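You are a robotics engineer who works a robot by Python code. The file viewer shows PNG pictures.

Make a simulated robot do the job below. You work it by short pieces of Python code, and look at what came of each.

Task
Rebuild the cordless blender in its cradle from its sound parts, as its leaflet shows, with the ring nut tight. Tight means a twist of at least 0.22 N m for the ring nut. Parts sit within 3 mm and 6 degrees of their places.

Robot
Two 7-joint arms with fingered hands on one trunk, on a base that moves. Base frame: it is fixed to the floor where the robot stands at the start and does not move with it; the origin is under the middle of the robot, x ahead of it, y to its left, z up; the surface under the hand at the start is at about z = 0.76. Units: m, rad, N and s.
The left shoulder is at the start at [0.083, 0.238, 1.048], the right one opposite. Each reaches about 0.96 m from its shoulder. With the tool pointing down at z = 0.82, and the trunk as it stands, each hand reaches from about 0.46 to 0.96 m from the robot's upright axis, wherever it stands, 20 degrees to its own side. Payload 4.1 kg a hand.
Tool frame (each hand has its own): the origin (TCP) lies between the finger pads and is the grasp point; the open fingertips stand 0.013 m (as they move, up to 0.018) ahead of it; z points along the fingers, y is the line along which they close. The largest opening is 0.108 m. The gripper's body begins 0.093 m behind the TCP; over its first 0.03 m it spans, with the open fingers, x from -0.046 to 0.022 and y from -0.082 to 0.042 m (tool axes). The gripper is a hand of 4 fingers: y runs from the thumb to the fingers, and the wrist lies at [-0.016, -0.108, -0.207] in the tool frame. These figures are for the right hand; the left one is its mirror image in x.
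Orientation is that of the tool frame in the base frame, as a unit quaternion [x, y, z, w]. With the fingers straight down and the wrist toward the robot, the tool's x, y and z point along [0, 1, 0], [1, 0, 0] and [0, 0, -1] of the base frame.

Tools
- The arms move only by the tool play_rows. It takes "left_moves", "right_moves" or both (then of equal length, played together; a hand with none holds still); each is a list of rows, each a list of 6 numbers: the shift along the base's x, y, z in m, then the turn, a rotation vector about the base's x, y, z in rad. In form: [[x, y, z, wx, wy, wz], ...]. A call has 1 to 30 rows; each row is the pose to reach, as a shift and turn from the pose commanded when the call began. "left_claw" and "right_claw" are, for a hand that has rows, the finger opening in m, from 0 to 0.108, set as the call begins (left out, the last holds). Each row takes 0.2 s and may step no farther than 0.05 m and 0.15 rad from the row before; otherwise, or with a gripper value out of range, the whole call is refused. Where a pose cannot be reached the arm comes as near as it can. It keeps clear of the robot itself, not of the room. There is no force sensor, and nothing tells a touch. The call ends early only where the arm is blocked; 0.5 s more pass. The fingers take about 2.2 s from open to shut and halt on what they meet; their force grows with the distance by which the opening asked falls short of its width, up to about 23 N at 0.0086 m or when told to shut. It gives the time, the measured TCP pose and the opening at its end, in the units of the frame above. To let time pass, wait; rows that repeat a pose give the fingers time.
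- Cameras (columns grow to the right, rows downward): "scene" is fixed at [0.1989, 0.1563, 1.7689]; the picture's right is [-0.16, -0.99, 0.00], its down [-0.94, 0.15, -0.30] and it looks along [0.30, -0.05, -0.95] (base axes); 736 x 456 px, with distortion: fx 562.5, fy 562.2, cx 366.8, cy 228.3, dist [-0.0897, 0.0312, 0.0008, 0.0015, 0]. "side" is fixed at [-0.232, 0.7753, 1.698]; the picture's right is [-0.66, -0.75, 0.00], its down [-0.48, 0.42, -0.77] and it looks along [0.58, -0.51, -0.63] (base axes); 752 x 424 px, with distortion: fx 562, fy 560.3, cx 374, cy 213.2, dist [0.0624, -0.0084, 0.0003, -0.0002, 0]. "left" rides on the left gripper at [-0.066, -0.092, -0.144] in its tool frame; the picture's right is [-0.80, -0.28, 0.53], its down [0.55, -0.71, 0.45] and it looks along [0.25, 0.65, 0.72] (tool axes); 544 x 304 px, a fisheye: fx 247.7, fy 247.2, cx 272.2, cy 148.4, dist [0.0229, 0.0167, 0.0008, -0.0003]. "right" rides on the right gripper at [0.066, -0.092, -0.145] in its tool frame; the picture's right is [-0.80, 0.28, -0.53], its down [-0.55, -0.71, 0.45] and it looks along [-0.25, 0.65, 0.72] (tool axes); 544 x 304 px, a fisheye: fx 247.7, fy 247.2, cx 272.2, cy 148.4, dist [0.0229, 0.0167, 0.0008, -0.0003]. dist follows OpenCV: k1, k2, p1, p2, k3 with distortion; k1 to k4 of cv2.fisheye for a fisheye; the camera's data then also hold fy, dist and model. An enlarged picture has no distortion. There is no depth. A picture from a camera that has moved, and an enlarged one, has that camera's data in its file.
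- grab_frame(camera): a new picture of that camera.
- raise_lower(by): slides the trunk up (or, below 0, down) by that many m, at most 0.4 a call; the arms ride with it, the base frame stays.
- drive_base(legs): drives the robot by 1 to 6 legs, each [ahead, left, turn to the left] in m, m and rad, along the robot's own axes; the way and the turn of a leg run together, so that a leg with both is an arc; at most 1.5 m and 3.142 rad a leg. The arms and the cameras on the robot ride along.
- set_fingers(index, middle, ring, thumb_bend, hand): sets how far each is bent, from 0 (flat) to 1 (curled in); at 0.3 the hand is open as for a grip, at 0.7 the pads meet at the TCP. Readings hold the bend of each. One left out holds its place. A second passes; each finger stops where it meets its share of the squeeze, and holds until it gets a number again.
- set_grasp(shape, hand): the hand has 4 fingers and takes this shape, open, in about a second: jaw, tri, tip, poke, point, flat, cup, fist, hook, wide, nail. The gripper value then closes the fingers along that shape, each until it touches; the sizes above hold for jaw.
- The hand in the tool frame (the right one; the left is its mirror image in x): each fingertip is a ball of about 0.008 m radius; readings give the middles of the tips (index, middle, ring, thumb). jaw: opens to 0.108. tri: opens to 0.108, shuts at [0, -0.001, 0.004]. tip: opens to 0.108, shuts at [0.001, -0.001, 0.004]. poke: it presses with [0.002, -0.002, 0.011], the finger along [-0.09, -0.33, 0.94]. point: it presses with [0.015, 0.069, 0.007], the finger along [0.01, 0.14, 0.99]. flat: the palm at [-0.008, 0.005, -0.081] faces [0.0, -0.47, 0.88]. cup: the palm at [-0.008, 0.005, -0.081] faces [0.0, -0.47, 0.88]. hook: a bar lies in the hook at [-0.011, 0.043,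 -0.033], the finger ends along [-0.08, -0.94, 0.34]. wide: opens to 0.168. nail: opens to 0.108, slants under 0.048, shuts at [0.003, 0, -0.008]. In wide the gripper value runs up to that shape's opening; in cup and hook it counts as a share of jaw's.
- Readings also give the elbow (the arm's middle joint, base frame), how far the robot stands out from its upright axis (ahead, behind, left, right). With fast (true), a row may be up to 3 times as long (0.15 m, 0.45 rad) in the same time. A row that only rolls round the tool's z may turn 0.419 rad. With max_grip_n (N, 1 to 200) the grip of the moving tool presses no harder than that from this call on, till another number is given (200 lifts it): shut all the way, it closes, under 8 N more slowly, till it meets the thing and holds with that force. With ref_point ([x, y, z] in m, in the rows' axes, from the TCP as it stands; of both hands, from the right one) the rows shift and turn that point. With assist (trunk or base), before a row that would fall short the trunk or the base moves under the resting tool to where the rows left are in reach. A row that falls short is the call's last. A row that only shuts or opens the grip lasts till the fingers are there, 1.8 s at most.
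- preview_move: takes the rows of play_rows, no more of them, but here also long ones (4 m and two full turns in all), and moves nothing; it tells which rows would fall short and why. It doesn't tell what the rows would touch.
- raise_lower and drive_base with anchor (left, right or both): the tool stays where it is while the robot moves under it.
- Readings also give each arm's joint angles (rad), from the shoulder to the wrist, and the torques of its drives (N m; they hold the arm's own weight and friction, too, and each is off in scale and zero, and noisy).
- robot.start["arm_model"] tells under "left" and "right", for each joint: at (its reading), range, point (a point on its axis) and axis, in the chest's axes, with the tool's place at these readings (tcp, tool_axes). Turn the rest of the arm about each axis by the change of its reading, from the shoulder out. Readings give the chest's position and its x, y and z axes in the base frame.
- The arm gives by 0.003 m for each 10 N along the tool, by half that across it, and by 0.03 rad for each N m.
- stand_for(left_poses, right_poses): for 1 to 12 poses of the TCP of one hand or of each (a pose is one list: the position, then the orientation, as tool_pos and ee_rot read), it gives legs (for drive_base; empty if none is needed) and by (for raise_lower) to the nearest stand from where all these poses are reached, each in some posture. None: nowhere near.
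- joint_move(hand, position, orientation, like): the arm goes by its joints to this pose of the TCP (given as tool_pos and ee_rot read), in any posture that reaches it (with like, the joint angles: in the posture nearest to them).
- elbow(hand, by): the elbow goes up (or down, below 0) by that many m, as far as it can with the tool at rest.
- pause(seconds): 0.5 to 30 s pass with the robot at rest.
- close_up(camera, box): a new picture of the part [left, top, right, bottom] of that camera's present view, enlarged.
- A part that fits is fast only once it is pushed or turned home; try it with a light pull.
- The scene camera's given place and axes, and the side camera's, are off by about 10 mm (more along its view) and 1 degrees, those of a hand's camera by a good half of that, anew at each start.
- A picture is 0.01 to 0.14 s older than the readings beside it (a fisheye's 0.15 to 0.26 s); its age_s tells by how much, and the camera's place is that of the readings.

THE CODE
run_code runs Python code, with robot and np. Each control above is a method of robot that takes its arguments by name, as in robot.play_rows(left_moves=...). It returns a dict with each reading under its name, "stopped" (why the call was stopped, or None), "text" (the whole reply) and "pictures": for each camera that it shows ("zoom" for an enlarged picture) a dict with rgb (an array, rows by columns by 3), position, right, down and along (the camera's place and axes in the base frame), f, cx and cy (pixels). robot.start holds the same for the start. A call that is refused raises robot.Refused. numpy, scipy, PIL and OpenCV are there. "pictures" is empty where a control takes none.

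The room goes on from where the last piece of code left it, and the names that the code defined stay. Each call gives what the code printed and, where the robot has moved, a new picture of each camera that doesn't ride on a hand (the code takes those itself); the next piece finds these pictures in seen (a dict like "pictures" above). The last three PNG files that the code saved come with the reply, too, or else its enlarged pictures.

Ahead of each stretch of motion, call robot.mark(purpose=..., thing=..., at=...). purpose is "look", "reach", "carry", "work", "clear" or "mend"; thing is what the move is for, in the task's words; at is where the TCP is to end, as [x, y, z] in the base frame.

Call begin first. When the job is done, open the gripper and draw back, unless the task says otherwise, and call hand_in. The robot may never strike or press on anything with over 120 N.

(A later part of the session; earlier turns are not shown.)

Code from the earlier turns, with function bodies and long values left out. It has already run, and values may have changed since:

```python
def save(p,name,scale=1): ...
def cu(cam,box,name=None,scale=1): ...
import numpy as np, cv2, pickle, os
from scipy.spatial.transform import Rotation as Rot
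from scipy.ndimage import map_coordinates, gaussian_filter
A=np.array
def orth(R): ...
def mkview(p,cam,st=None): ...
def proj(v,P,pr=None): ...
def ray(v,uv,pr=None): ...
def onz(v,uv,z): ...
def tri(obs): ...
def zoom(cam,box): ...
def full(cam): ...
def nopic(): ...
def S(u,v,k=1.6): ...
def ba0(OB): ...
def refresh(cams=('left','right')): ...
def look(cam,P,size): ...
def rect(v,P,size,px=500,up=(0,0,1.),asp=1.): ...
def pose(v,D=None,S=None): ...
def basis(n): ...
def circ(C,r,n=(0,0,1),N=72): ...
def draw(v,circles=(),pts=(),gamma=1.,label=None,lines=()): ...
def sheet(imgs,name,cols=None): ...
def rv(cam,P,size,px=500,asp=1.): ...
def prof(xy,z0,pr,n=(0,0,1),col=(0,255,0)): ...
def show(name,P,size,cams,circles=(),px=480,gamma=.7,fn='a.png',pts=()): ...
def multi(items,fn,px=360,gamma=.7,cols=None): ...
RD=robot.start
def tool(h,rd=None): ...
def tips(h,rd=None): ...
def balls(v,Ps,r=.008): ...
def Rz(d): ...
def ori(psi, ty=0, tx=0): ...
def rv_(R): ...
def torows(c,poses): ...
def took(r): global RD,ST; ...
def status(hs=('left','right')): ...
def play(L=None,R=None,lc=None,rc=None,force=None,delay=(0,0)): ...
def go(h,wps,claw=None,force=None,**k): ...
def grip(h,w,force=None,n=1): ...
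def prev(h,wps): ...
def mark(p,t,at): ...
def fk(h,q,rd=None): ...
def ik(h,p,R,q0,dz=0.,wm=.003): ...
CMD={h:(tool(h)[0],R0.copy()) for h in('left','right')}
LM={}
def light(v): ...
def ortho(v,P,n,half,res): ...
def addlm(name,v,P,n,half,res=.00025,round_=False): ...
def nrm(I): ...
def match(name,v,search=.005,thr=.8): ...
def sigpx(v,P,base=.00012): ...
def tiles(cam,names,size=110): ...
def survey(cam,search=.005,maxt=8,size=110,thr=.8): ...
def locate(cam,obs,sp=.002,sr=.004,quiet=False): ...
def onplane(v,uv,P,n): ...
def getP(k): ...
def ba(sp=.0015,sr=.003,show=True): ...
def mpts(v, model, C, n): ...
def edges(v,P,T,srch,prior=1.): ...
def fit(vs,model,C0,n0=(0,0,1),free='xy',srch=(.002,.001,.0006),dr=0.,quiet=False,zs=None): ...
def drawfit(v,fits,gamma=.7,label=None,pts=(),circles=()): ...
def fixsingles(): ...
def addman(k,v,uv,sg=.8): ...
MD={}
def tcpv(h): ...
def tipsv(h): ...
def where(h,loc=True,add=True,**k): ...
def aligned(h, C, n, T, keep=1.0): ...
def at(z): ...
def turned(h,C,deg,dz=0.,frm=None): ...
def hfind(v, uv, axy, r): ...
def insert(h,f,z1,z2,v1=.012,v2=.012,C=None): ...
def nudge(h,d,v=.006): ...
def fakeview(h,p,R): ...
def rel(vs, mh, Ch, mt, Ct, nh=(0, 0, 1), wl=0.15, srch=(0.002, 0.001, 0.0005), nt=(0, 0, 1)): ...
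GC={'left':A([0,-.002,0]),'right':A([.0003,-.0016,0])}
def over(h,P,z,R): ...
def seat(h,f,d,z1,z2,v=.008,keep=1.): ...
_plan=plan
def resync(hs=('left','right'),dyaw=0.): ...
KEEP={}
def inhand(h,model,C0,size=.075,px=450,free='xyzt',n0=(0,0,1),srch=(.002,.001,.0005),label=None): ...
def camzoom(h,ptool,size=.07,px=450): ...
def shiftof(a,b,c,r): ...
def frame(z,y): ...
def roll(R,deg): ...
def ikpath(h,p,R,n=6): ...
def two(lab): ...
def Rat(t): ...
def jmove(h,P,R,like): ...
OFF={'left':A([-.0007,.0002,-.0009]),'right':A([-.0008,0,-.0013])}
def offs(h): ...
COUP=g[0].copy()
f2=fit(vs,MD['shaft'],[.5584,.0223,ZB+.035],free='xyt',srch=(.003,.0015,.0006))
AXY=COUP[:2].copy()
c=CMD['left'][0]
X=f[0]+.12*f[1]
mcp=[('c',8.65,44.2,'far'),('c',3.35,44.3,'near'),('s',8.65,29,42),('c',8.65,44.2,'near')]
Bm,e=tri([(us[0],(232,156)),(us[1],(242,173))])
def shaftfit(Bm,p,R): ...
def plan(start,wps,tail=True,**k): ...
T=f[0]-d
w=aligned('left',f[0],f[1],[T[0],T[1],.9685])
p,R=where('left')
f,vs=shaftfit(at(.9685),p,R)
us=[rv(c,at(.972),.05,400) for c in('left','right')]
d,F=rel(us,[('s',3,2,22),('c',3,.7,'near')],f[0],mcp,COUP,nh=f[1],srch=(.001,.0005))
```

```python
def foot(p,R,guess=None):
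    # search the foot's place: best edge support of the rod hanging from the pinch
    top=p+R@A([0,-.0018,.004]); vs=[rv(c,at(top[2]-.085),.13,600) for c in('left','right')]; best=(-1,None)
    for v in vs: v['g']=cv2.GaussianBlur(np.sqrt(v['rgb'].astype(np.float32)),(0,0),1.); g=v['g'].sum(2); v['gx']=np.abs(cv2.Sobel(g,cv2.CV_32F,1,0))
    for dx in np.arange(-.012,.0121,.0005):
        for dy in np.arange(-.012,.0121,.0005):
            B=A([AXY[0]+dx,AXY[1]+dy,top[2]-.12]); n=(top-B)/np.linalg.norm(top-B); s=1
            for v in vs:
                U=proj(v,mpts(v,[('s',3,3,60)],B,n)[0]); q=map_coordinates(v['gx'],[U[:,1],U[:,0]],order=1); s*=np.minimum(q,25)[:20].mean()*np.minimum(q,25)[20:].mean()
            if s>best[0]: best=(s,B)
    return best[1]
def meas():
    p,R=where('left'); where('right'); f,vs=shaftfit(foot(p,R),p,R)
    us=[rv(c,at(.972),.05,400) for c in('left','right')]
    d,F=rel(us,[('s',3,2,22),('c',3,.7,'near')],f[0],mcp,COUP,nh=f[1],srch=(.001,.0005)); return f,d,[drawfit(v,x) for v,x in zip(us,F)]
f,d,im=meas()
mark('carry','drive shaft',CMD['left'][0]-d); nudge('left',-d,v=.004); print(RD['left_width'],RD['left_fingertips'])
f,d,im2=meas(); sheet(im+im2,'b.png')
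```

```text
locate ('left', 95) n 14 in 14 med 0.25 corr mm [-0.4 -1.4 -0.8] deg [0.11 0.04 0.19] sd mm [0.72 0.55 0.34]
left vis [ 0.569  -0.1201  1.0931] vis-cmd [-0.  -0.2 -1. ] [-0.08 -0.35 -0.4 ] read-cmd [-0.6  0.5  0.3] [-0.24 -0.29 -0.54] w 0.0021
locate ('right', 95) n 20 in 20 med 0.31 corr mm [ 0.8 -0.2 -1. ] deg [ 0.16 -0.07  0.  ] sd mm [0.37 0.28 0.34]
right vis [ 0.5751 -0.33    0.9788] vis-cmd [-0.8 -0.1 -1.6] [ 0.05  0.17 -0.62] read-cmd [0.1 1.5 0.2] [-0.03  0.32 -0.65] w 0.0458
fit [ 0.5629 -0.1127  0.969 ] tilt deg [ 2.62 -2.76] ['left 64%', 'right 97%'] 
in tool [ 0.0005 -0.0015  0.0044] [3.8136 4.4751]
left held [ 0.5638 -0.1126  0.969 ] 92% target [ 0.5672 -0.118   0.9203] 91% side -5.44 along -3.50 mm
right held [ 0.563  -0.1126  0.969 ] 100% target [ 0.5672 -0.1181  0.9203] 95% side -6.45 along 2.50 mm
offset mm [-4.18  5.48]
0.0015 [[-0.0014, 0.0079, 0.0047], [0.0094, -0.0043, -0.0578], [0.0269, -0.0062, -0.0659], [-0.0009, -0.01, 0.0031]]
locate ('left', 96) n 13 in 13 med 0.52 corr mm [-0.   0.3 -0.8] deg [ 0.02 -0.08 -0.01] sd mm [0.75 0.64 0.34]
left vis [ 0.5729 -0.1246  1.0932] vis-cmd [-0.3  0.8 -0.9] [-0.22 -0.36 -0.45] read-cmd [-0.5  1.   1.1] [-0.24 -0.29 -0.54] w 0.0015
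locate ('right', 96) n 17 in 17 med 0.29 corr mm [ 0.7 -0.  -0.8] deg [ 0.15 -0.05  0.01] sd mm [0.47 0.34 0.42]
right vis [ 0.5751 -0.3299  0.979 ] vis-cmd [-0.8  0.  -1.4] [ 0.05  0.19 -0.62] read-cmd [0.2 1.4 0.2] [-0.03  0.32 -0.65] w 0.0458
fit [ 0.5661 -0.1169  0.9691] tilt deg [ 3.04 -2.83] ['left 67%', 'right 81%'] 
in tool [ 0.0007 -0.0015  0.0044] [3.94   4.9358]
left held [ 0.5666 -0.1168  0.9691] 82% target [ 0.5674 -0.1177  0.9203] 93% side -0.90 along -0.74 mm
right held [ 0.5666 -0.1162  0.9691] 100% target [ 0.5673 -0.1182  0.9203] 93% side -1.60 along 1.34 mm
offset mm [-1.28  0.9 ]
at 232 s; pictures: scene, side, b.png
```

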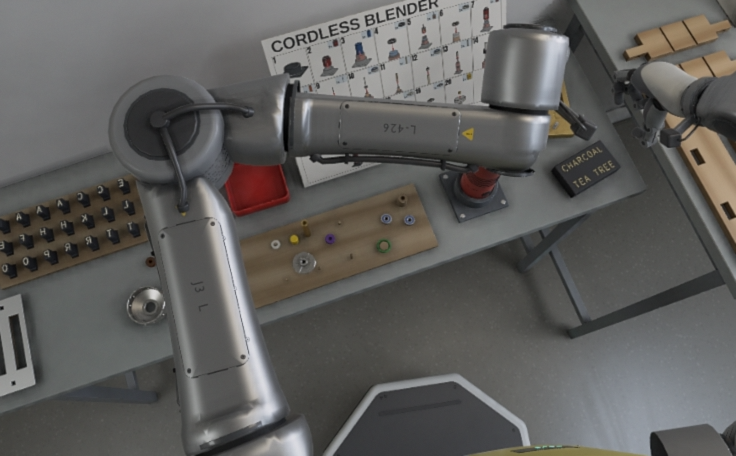

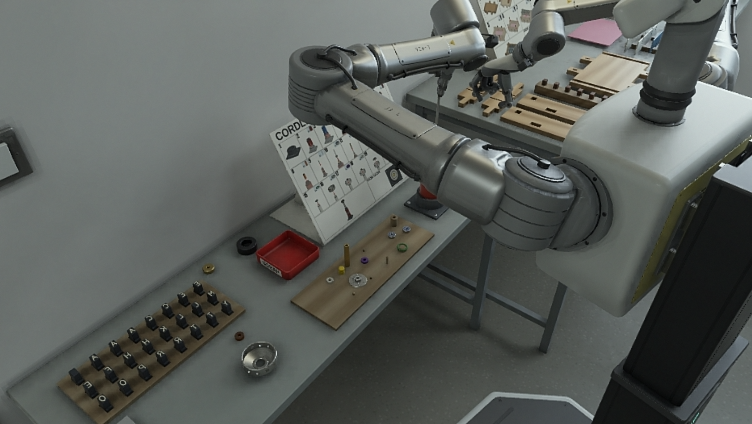

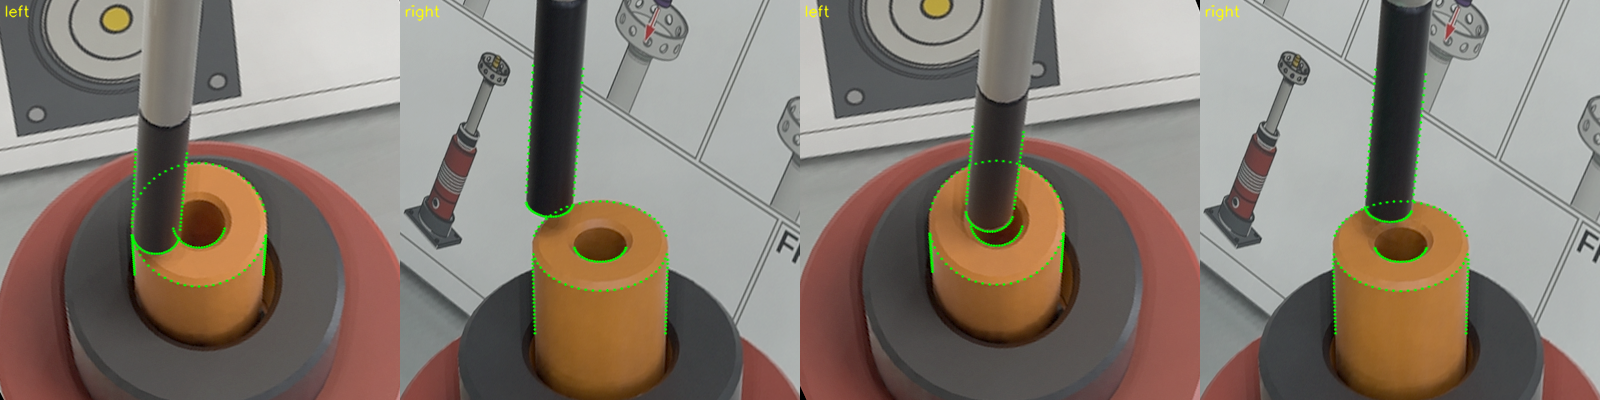

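```python
c,Rc=CMD['left']; n=f[1]; e=-d+np.r_[n[:2]*.003,0]
mark('carry','drive shaft',c+e-.008*n)
go('left',[(c+e,Rc),(c+e-.008*n,Rc)],v=.003,blend=.001); print(RD['left_width'],RD['left_fingertips'])
p,R=where('left'); where('right'); f,vs=shaftfit(foot(p,R),p,R)
us=[rv(c,at(.972),.05,400) for c in('left','right')]; sheet([drawfit(v,[f]) for v in us],'b.png')
```

```text
0.0 [[-0.0017, 0.0035, 0.0046], [0.0085, -0.0029, -0.06], [0.0266, -0.0059, -0.0676], [-0.0008, -0.0079, 0.003]]
locate ('left', 97) n 15 in 15 med 0.33 corr mm [-0.3 -0.6 -1.5] deg [ 0.12 -0.08  0.01] sd mm [0.66 0.57 0.32]
left vis [ 0.5731 -0.1263  1.085 ] vis-cmd [-1.2 -0.2 -1. ] [-0.13 -0.41 -0.42] read-cmd [0.3 0.4 0.3] [-0.24 -0.29 -0.54] w 0.0
locate ('right', 97) n 18 in 18 med 0.27 corr mm [ 1.   0.1 -0.8] deg [ 0.13 -0.02  0.01] sd mm [0.4  0.29 0.36]
right vis [ 0.5751 -0.3298  0.9791] vis-cmd [-0.8  0.1 -1.3] [ 0.03  0.21 -0.62] read-cmd [0.1 1.4 0.3] [-0.03  0.32 -0.65] w 0.0458
fit [ 0.5645 -0.1234  0.9609] tilt deg [5.97 0.97] ['left 34%', 'right 37%'] 
in tool [ 0.006  -0.0003  0.0052] [8.8037 4.6718]
at 234 s; pictures: scene, side, b.png
```

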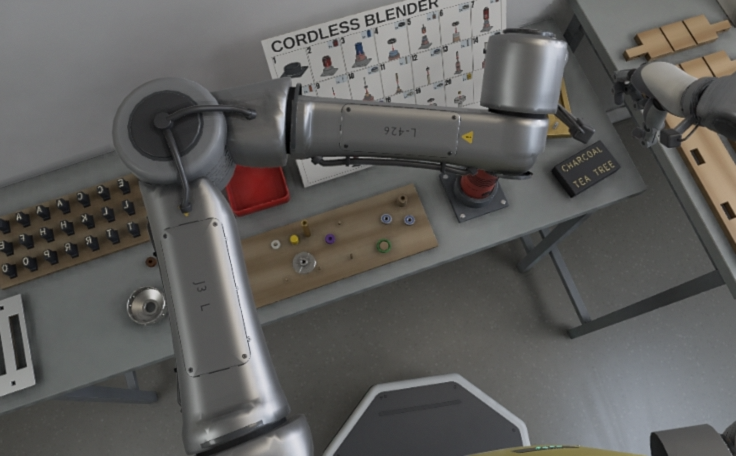

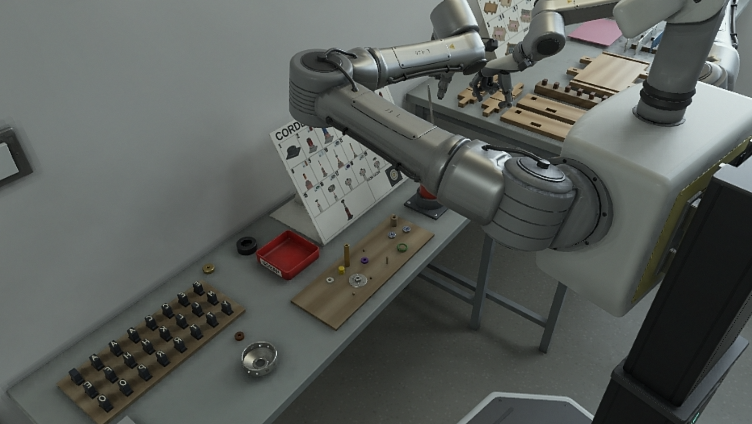

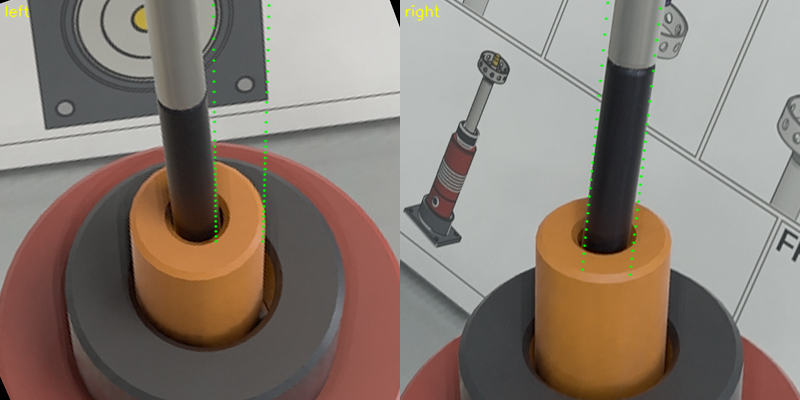

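```python
vs=[rv(c,at(1.04)+[.008,.005,0],.2,620) for c in('left','right','side')]
sheet([draw(v,gamma=.7) for v in vs],'a.png')
print(tri([(us[0],(182,98)),(us[1],(231,62))]))
```

```text
(array([ 0.5727, -0.1159,  0.9895]), [0.0003471430753855591, 0.0003471430753856339])
at 234 s; pictures: a.png
```

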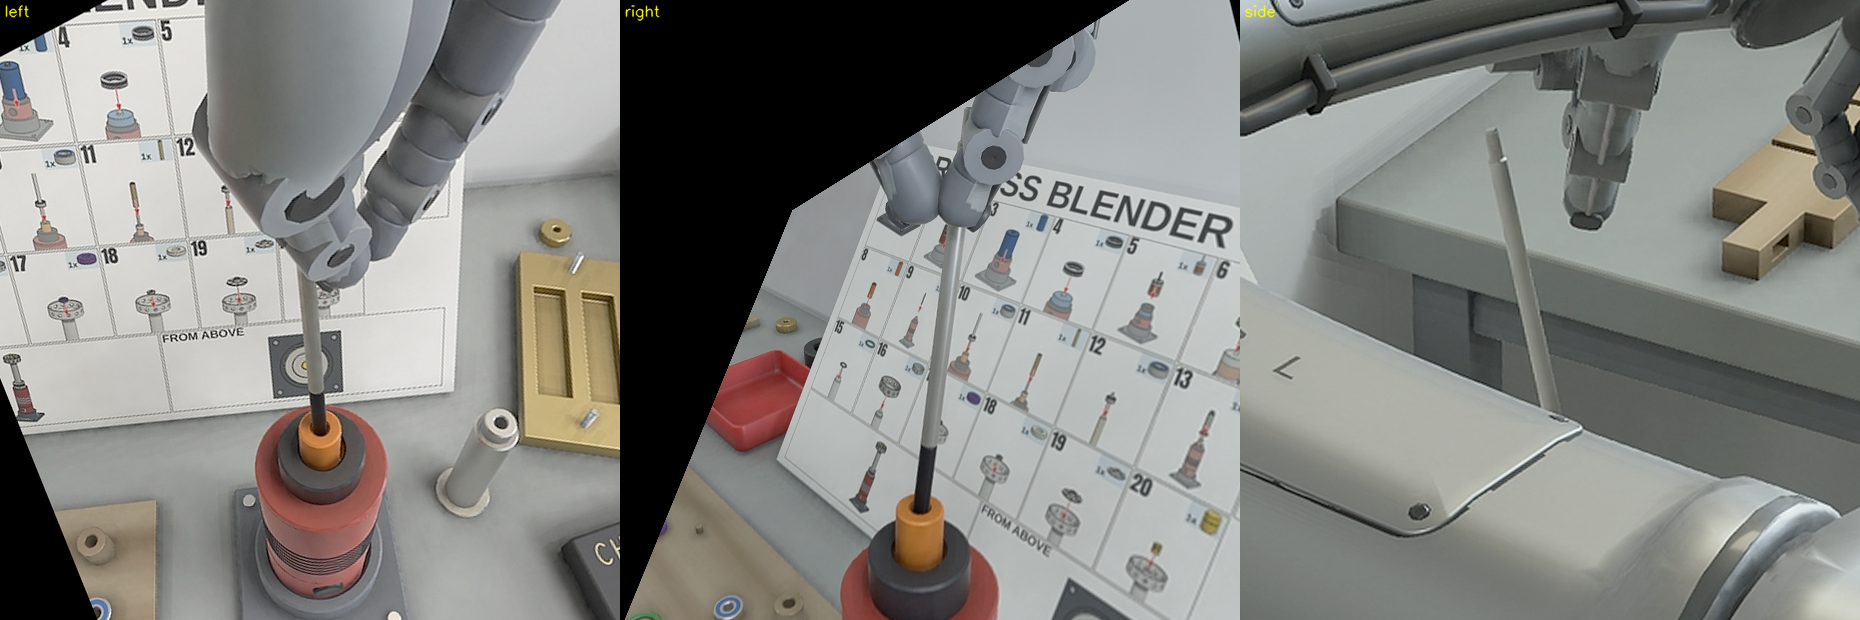

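```python
Bk=A([.5727,-.1159,.9895]); M0=A([.5680,-.1178,.9635]); n=(Bk-M0)/np.linalg.norm(Bk-M0)
vs=[rv(c,M0+.07*n,.18,620) for c in('left','right','side')]
f=fit(vs,[('s',3,10,28),('s',3,32,70),('s',3,72,100)],Bk-.03*n,n,free='xyt',srch=(.003,.0015,.0008,.0005))
f=fit(vs,[('s',3,10,28),('s',3,32,70),('s',3,72,132)],f[0],f[1],free='xyt',srch=(.0008,.0005)); print(f[1])
sheet([drawfit(v,[f],pts=[f[0]+.1475*f[1],f[0]+.03*f[1]]) for v in vs],'a.png')
```

```text
fit [ 0.5674 -0.1184  0.9601] tilt deg [10.92  4.82] ['left 41%', 'right 75%', 'side 47%'] 
fit [ 0.5675 -0.1183  0.9601] tilt deg [10.85  4.75] ['left 44%', 'right 65%', 'side 43%'] 
[0.1893 0.0829 0.9784]
at 234 s; pictures: a.png
```

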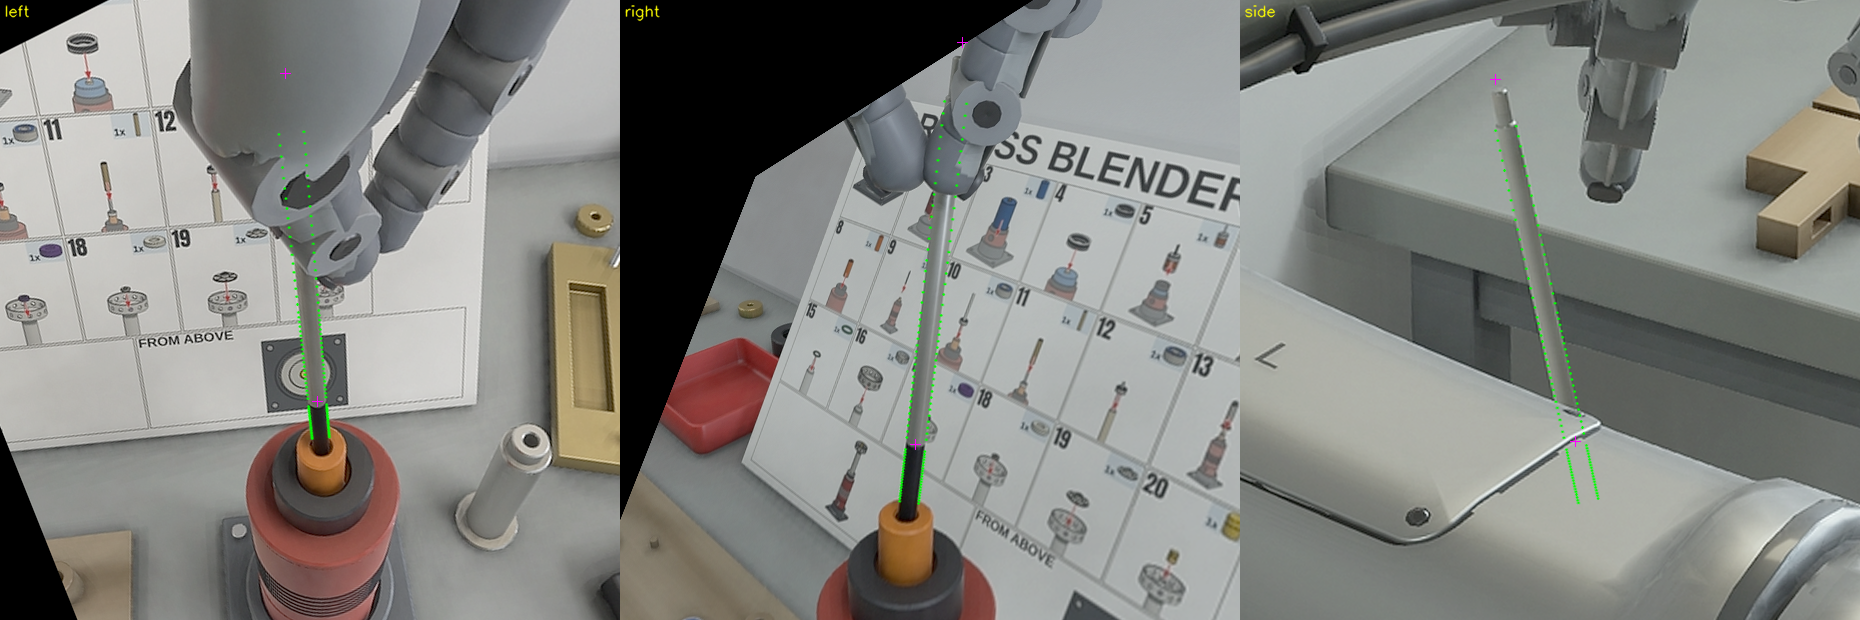

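```python
def tiltto(n,psi):
    n=A(n,float)/np.linalg.norm(n); w=np.cross([0,0,1.],n); s=np.linalg.norm(w)
    return (Rot.from_rotvec(w/s*np.arcsin(s)).as_matrix() if s>1e-9 else np.eye(3))@ori(psi)
Rt=tiltto(f[1],-40); X=f[0]+.115*f[1]; PT=A([-.0013,-.0012,.004]); G=X-Rt@PT-A([-.0008,.0002,-.001])
mark('mend','drive shaft',G)
grip('left',.024,n=2)
go('left',[(G-.016*Rt[:,0],Rt),(G,Rt)],v=.008,w=.07,blend=.008)
p,R=where('left'); where('right')
vs=[rv(c,f[0]+.075*f[1],.18,560) for c in('left','right','side')]
f=fit(vs,[('s',3,10,28),('s',3,32,70),('s',3,72,100)],f[0],f[1],free='xyt',srch=(.0015,.0008,.0005)); print('in tool',R.T@(f[0]+.115*f[1]-p))
a=camzoom('left',[0,0,.003],size=.05,px=560); T=tipsv('left')[[0,3]]; print(RD['left_fingertips'])
sheet([drawfit(v,[f]) for v in vs[1:]]+[draw(a,balls(a,T),gamma=.7)],'a.png')
```

```text
locate ('left', 99) n 11 in 11 med 0.25 corr mm [-0.8 -0.4 -1.7] deg [ 0.01 -0.04 -0.02] sd mm [0.93 0.54 0.27]
left vis [ 0.5917 -0.1085  1.0754] vis-cmd [-0.8 -0.1 -1.7] [-0.38 -0.24 -0.69] read-cmd [-0.6 -0.5  0.4] [-0.49 -0.34 -0.77] w 0.023
locate ('right', 99) n 18 in 18 med 0.29 corr mm [ 0.8 -0.1 -0.9] deg [ 0.15 -0.05  0.02] sd mm [0.41 0.33 0.38]
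right vis [ 0.5752 -0.3299  0.9789] vis-cmd [-0.7 -0.  -1.5] [ 0.05  0.19 -0.62] read-cmd [0.1 1.4 0.2] [-0.03  0.32 -0.65] w 0.0458
fit [ 0.5662 -0.1195  0.9601] tilt deg [12.37  5.64] ['left 6%', 'right 20%', 'side 14%'] 
in tool [ 0.0004 -0.0004  0.0037]
[[-0.0001, 0.0198, 0.0045], [0.0097, -0.0045, -0.0509], [0.0265, -0.0077, -0.0604], [0.0011, -0.02, 0.003]]
at 237 s; pictures: scene, side, a.png
```

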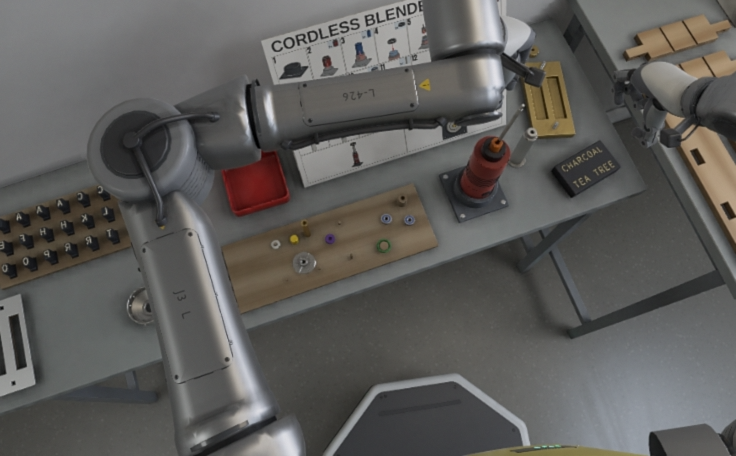

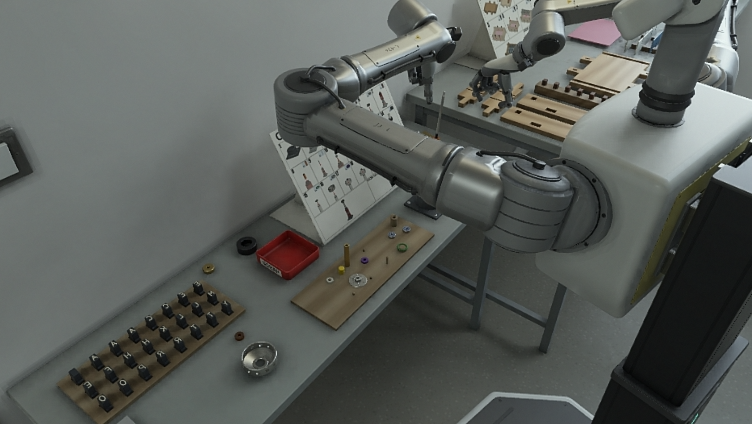

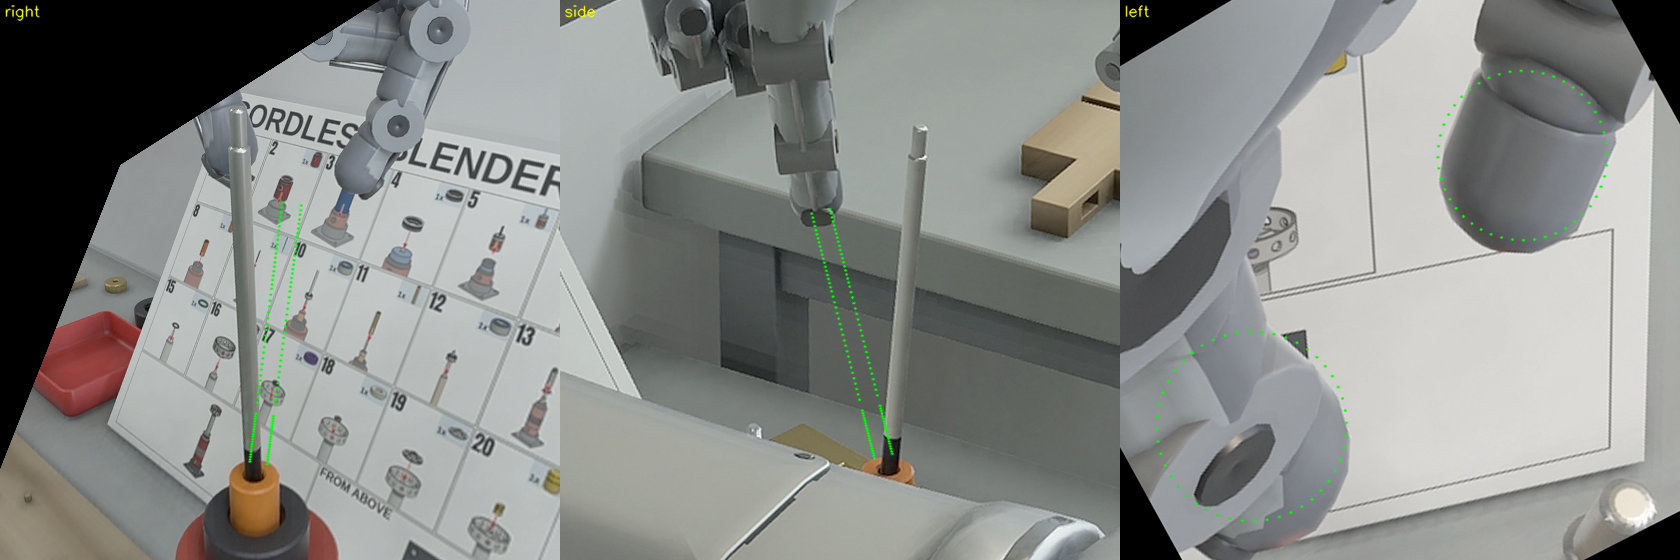

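```python
import inspect
refresh(['left','right','scene','side'])
status()
print(MD.keys())
for k in MD: print(k,MD[k])
print(AXY,OFF,GC)
ims=[]
for c in ['left','right','scene','side']:
    try:
        v=rv(c,[0.567,-0.1185,1.0],0.24,600)
        ims.append(draw(v,label=c))
    except Exception as e: print(c,e)
sheet(ims,'a.png',cols=2)
```

```text
left pos [ 0.5919 -0.1089  1.0775] err mm [-0.6 -0.5  0.4] rot err deg [-0.49 -0.34 -0.77] w 0.023 q [ 1.55  0.62 -1.22  1.87  1.32 -1.11  0.98]
right pos [ 0.576  -0.3285  0.9806] err mm [0.1 1.4 0.2] rot err deg [-0.03  0.32 -0.65] w 0.0458 q [ 1.32  1.54 -1.43  1.94 -1.86  0.78 -2.44]
dict_keys(['housing', 'cup', 'cradle', 'batt', 'batt_top', 'mount', 'motor', 'fan', 'fanup', 'coupler', 'shaft'])
housing [('c', 19, 115, 'far'), ('c', 9.4, 115, 'all'), ('s', 30, 5, 95), ('c', 30, 1, 'near'), ('c', 30, 97.5, 'far'), ('c', 19, 98.7, 'near')]
cup [('c', 26.5, 72.5, 'far'), ('c', 23.4, 72.5, 'near'), ('s', 30, 33, 61), ('c', 26.5, 64.5, 'near')]
cradle [('c', 31, -1.5, 'all'), ('c', 32.5, 0, 'all'), ('c', 37.5, 0, 'all'), ('s', 39, -28, -3)]
batt [('c', 22.8, 80, 'far'), ('c', 21.3, 81.5, 'near'), ('s', 22.8, 8, 76), ('c', 22.8, 1.5, 'near')]
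batt_top [('c', 22.8, 80, 'far'), ('c', 21.3, 81.5, 'near'), ('c', 22.8, 80, 'near')]
mount [('c', 22.8, 14, 'far'), ('c', 19.6, 14, 'near'), ('c', 22.75, 1, 'near'), ('c', 19.6, 14, 'far')]
motor [('c', 19, 49, 'far'), ('c', 19, 49, 'near'), ('s', 19, 4, 46), ('c', 19, 35, 'near'), ('c', 19, 13, 'near'), ('s', 3, 55, 80)]
fan [('c', 19, 0.4, 'near'), ('c', 7, 9.3, 'all'), ('c', 3.35, 9.3, 'all')]
fanup [('c', 19, 9.5, 'all'), ('c', 3.35, 9.5, 'all')]
coupler [('c', 8.65, 44.2, 'far'), ('c', 3.35, 44.3, 'all'), ('s', 8.65, 4, 42), ('c', 8.6, 1.2, 'near')]
shaft [('s', 3, 30, 70), ('s', 3, 72, 108), ('s', 3, 4, 28)]
[ 0.5672 -0.1182] {'left': array([-0.0006,  0.0007, -0.0007]), 'right': array([-0.0008,  0.    , -0.0013])} {'left': array([ 0.0003, -0.0028,  0.    ]), 'right': array([ 0.0003, -0.0016,  0.    ])}
at 237 s; pictures: a.png
```

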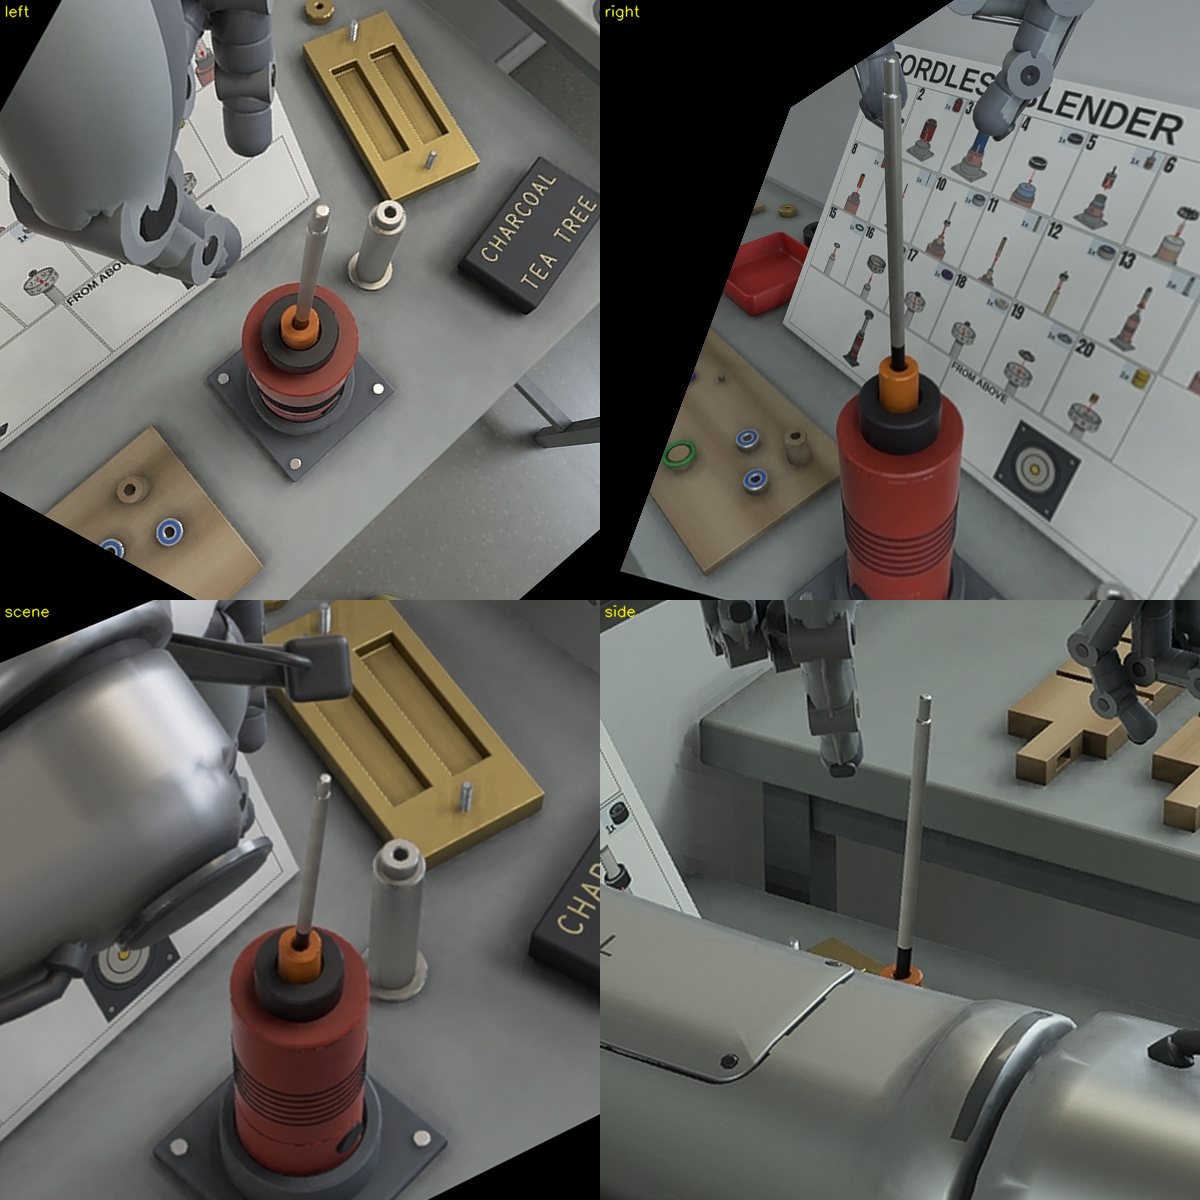

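```python
VS={}
for c in ['left','right','scene','side']:
    VS[c]=rv(c,[0.567,-0.1185,1.0],0.24,600)
T=tri([(VS['left'],(322,208)),(VS['right'],(292,60)),(VS['scene'],(326,176)),(VS['side'],(325,97))])
print(T)
```

```text
(array([ 0.5605, -0.1241,  1.0914]), [0.00243774255929441, 0.0005912976870377411, 0.0013473224695308241, 0.001402101078065015])
at 237 s; pictures: 1383_zoom.png, 1384_zoom.png, 1385_zoom.png
```

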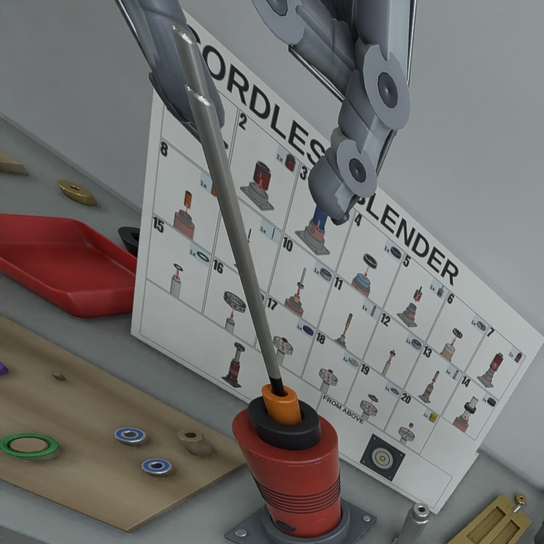

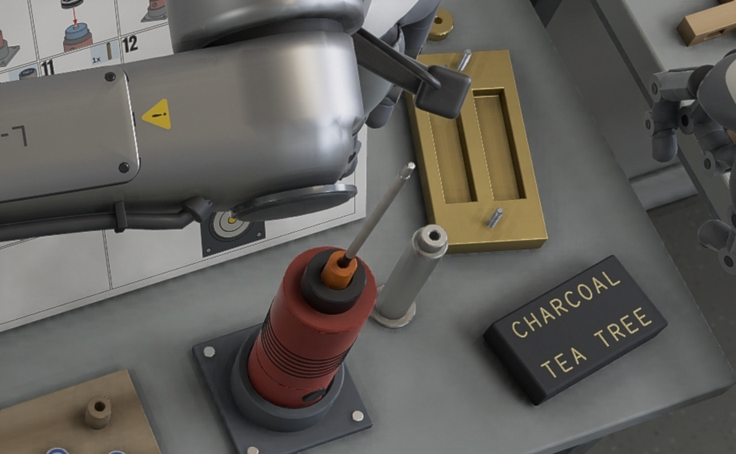

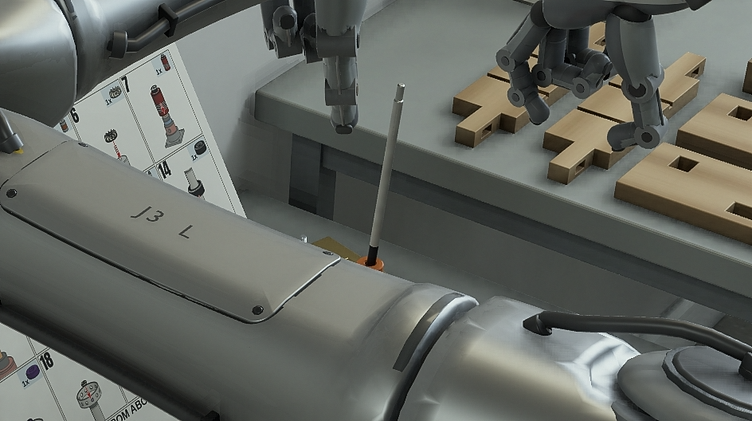

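```python
TIP=T[0]
ims=[]
for c,P,s in [('left',[0.520,0.014,0.772],0.05),('right',[0.520,0.014,0.772],0.05),('right',[0.5284,0.0567,0.772],0.05),('left',TIP-[0,0,.008],0.035),('right',TIP-[0,0,.008],0.035),('side',TIP-[0,0,.008],0.035)]:
    try: ims.append(draw(rv(c,P,s,420),label=c,gamma=.8))
    except Exception as e: print(c,e)
sheet(ims,'a.png',cols=3)
print(list(LM.keys()))
print(list(KEEP.keys()))
for h in ('left','right'): print(h,tipsv(h))
```

```text
left 'NoneType' object is not subscriptable
right 'NoneType' object is not subscriptable
['L0', 'L1', 'L2', 'L3', 'L4', 'L5', 'L6', 'L7', 'L8', 'L9', 'L10', 'L11', 'L12', 'L13', 'L14', 'L15', 'L16', 'L17', 'L18', 'L19', 'L20', 'L21', 'L22', 'L23', 'L24', 'L25', 'L26', 'L27', 'L28', 'L29', 'L30', 'washer', 'cap', 'spacer', 'seal', 'disc', 'fan', 'b1', 'b2', 'coupler', 'oring', 'sc1', 'sc2', 'sc3', 'sc4', 'batt', 'knob', 'K0', 'K1', 'K2', 'K3', 'K4']
['housing', 'guard', 'nut', 'tube', 'shaft', 'motor']
left [[ 0.6056 -0.1219  1.0694]
 [ 0.604  -0.0938  1.1238]
 [ 0.614  -0.0783  1.1302]
 [ 0.5768 -0.0948  1.074 ]]
right [[ 0.6058 -0.3242  0.9866]
 [ 0.5732 -0.3392  1.0298]
 [ 0.5736 -0.3578  1.039 ]
 [ 0.5449 -0.3371  0.9877]]
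at 237 s; pictures: a.png
```

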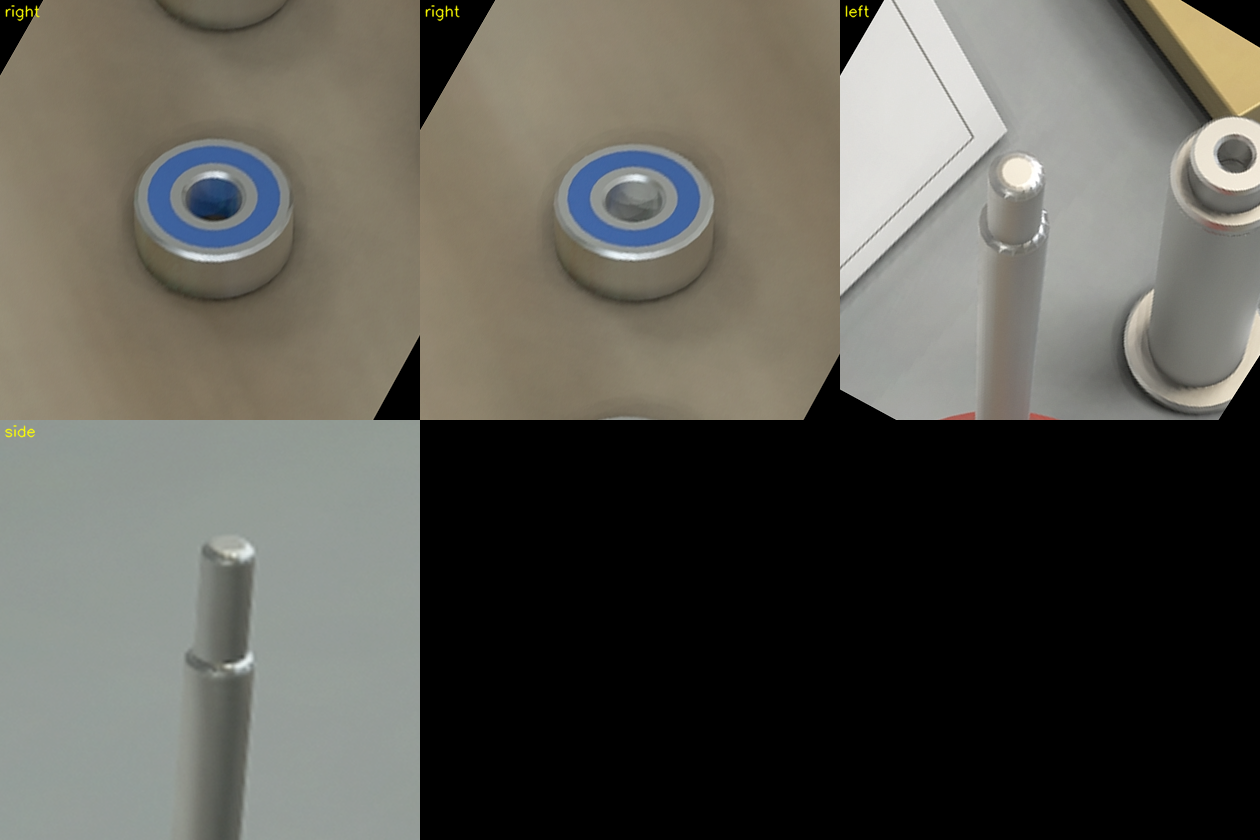

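```python
for k in ['b1','b2']:
    print(k,LM[k].keys(), getP(k+'_m'))
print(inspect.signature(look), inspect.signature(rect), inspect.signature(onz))
res={}
ims=[]
for k,P in [('b1',[0.5284,0.0567]),('b2',[0.520,0.014])]:
    vs=[]
    for c in ['right','scene','left']:
        try:
            v=rv(c,[P[0],P[1],0.770],0.04,420); vs.append(v); ims.append(draw(v,label=k+c,gamma=.8))
        except Exception as e: print(k,c,e)
    res[k]=vs
sheet(ims,'a.png',cols=3)
```

```text
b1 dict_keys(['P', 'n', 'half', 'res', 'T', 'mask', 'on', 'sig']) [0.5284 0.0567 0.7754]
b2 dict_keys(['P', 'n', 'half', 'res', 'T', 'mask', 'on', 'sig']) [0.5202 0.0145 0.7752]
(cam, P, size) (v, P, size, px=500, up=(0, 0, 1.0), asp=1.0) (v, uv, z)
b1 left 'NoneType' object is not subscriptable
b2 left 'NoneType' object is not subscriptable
at 237 s; pictures: a.png
```

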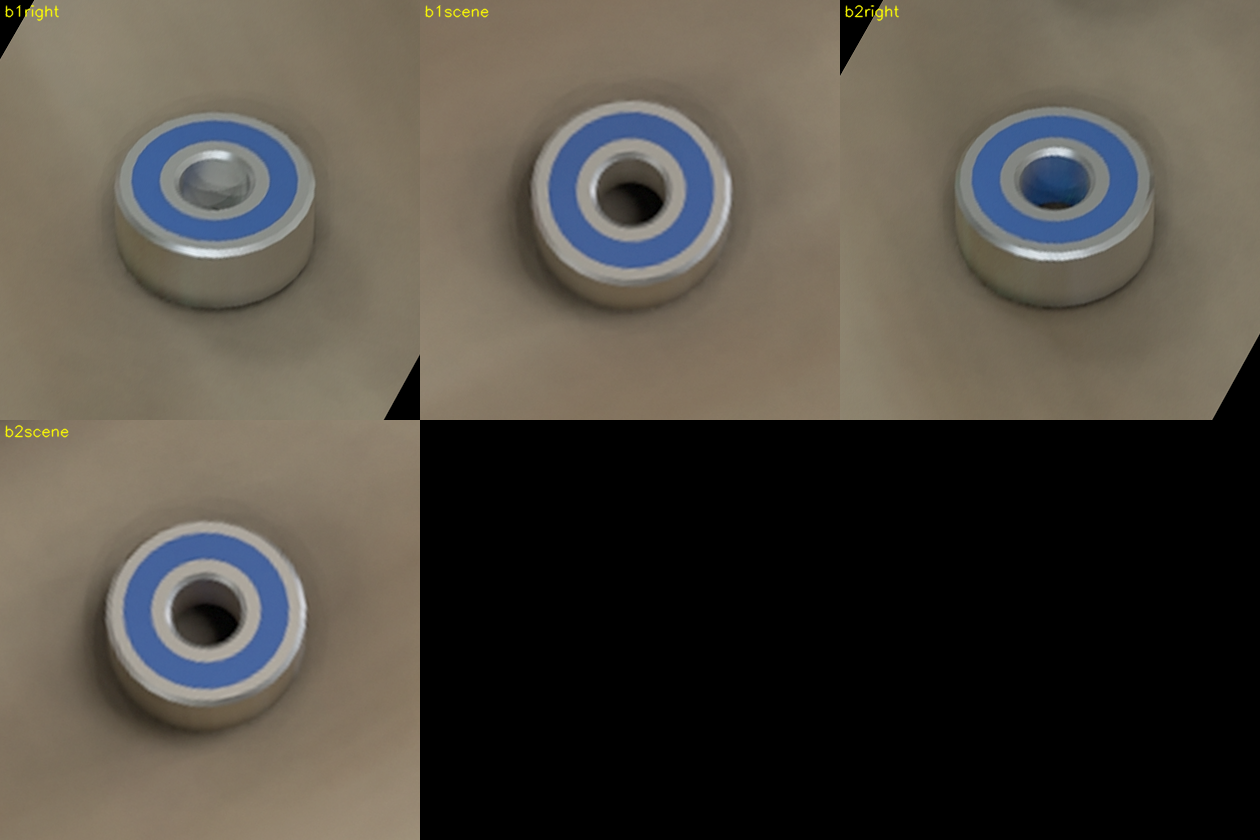

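```python
mtop=[('c',7.9,0,'all'),('c',5.2,0,'all')]
ims=[]
for k,P in [('b1',[0.5284,0.0567,0.7753]),('b2',[0.5202,0.0145,0.7753])]:
    vs=res[k]
    f=fit(vs,mtop,A(P),free='xyz',dr=0.4)
    print(k,f)
    for hh in (7,8,9,10):
        pass
    ims+=[draw(v,circles=[(f[0]-[0,0,hh*1e-3],0.0095) for hh in (0,9)],gamma=.8) for v in vs]
sheet(ims,'a.png',cols=2)
```

```text
Traceback (most recent call last):
  File "code107", line 5, in <module>
    f=fit(vs,mtop,A(P),free='xyz',dr=0.4)
TypeError: argument of type 'NoneType' is not iterable
at 237 s; pictures: none, as the robot has not moved
```

```python
import dis
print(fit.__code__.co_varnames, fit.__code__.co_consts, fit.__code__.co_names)
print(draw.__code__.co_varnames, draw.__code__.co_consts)
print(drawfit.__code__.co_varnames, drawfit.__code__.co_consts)
print(res['b1'][0].keys())
```

```text
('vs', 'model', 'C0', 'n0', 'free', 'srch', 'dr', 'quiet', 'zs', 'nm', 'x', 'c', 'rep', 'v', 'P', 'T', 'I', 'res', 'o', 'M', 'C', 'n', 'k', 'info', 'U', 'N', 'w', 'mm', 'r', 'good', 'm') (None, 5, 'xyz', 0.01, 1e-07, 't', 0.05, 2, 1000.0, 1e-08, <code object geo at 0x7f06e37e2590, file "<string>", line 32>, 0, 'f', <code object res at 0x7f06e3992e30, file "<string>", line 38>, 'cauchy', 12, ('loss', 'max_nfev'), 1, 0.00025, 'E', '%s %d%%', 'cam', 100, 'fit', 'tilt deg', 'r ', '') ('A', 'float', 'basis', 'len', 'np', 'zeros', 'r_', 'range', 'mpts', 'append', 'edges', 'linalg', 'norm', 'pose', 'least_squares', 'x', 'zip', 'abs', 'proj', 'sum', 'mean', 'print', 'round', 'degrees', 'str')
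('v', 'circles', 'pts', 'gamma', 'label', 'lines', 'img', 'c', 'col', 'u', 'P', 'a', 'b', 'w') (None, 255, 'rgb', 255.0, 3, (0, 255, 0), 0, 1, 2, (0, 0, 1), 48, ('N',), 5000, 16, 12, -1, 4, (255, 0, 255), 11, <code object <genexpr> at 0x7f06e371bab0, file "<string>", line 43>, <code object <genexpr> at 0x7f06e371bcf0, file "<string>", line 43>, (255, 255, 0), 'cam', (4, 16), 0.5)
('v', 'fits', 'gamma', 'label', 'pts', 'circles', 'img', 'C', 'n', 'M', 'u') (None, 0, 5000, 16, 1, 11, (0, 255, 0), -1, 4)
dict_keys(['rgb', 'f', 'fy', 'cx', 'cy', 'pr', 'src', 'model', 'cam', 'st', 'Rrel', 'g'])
at 237 s; pictures: none, as the robot has not moved
```

```python
import traceback
try:
    f=fit(res['b1'],mtop,A([0.5284,0.0567,0.7753]),free='xyz',dr=0.4)
    print(f)
except Exception: print(traceback.format_exc())
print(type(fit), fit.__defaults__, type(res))
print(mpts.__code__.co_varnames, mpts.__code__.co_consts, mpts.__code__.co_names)
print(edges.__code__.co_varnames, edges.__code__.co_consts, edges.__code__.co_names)
```

```text
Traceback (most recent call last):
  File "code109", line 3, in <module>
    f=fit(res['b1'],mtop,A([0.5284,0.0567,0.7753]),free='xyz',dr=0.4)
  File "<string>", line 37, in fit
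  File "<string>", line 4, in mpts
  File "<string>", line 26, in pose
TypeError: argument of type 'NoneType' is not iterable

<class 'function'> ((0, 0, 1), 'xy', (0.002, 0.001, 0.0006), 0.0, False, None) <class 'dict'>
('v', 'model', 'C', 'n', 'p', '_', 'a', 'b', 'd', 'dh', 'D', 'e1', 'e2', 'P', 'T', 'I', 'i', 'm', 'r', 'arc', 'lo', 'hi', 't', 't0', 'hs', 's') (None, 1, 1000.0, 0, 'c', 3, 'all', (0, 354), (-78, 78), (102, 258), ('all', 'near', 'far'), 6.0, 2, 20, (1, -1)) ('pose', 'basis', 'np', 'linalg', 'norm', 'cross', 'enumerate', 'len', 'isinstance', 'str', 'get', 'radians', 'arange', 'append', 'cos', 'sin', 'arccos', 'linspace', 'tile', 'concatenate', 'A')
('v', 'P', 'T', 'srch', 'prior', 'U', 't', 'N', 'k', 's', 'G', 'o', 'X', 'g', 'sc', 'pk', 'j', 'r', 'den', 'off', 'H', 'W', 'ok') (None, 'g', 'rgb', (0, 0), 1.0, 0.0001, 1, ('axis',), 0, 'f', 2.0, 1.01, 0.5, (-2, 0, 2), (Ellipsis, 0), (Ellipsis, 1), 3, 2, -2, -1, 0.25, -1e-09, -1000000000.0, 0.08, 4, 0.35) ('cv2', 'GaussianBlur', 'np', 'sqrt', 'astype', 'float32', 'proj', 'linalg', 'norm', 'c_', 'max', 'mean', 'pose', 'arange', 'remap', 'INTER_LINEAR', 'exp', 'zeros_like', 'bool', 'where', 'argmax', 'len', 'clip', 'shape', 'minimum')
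at 237 s; pictures: none, as the robot has not moved
```

```python
ims=[];BP={}
for k,P in [('b1',[0.5284,0.0567,0.7753]),('b2',[0.5202,0.0145,0.7753])]:
    vs=[v for v in res[k] if v is not None]
    f=fit(vs,mtop,A(P),free='xyz',dr=0.4)
    print(k,f); BP[k]=f[0]
    ims+=[draw(v,circles=[(f[0]-[0,0,hh*1e-3],0.0095) for hh in (0.5,8)],gamma=.8) for v in vs]
sheet(ims,'a.png',cols=2)
```

```text
fit [0.5288 0.0565 0.7743] tilt deg [ 0. -0.] ['right 100%', 'scene 100%'] r [7.84 5.2 ]
b1 (array([0.5288, 0.0565, 0.7743]), array([ 0., -0.,  1.]), [('c', np.float64(7.843149359891231), 0, 'all'), ('c', np.float64(5.196026531055754), 0, 'all')])
fit [0.5205 0.0142 0.7743] tilt deg [-0. -0.] ['right 100%', 'scene 100%'] r [7.84 5.2 ]
b2 (array([0.5205, 0.0142, 0.7743]), array([-0., -0.,  1.]), [('c', np.float64(7.839586979502148), 0, 'all'), ('c', np.float64(5.195936709894527), 0, 'all')])
at 237 s; pictures: a.png
```

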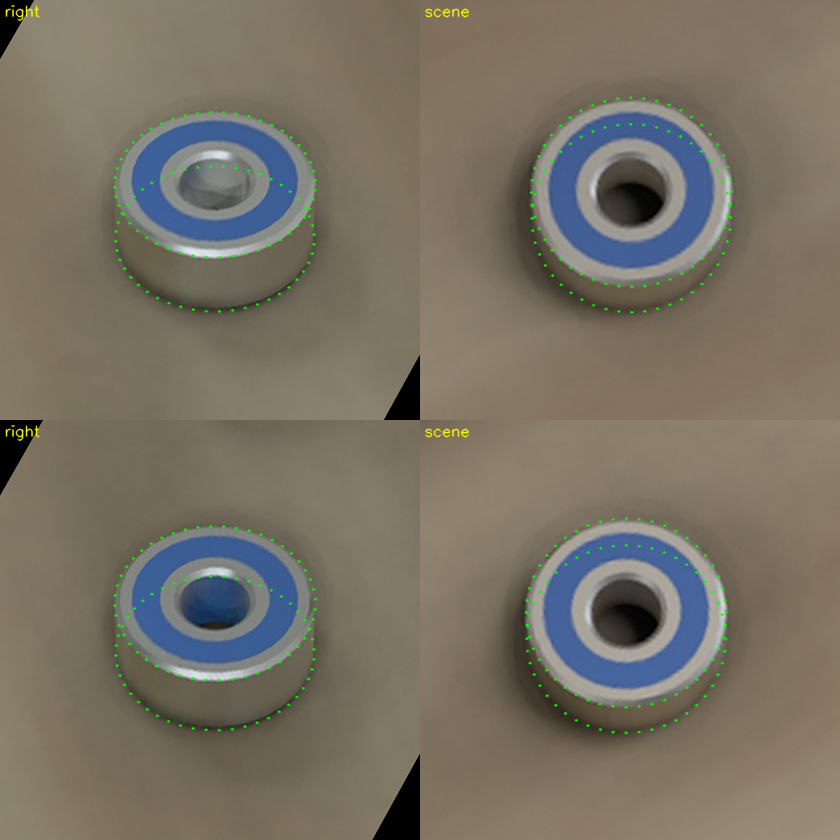

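```python
p,R=tcpv('right'); print(p,R)
print((tipsv('right')-p)@R)
ims=[]
for c in ['right','side','scene','left']:
    v=rv(c,p+[0,0,.01],0.10,600)
    if v is not None: ims.append(draw(v,label=c,gamma=.7,pts=list(tipsv('right'))+[p]))
sheet(ims,'a.png',cols=2)
```

```text
[ 0.5752 -0.3299  0.9789] [[-0.1738  0.9848 -0.0033]
 [ 0.9848  0.1739  0.0008]
 [ 0.0014 -0.0032 -1.    ]]
[[ 0.0003  0.0311 -0.0078]
 [-0.0087 -0.0037 -0.0509]
 [-0.0271 -0.0066 -0.0601]
 [-0.0018 -0.0311 -0.0087]]
at 237 s; pictures: a.png
```

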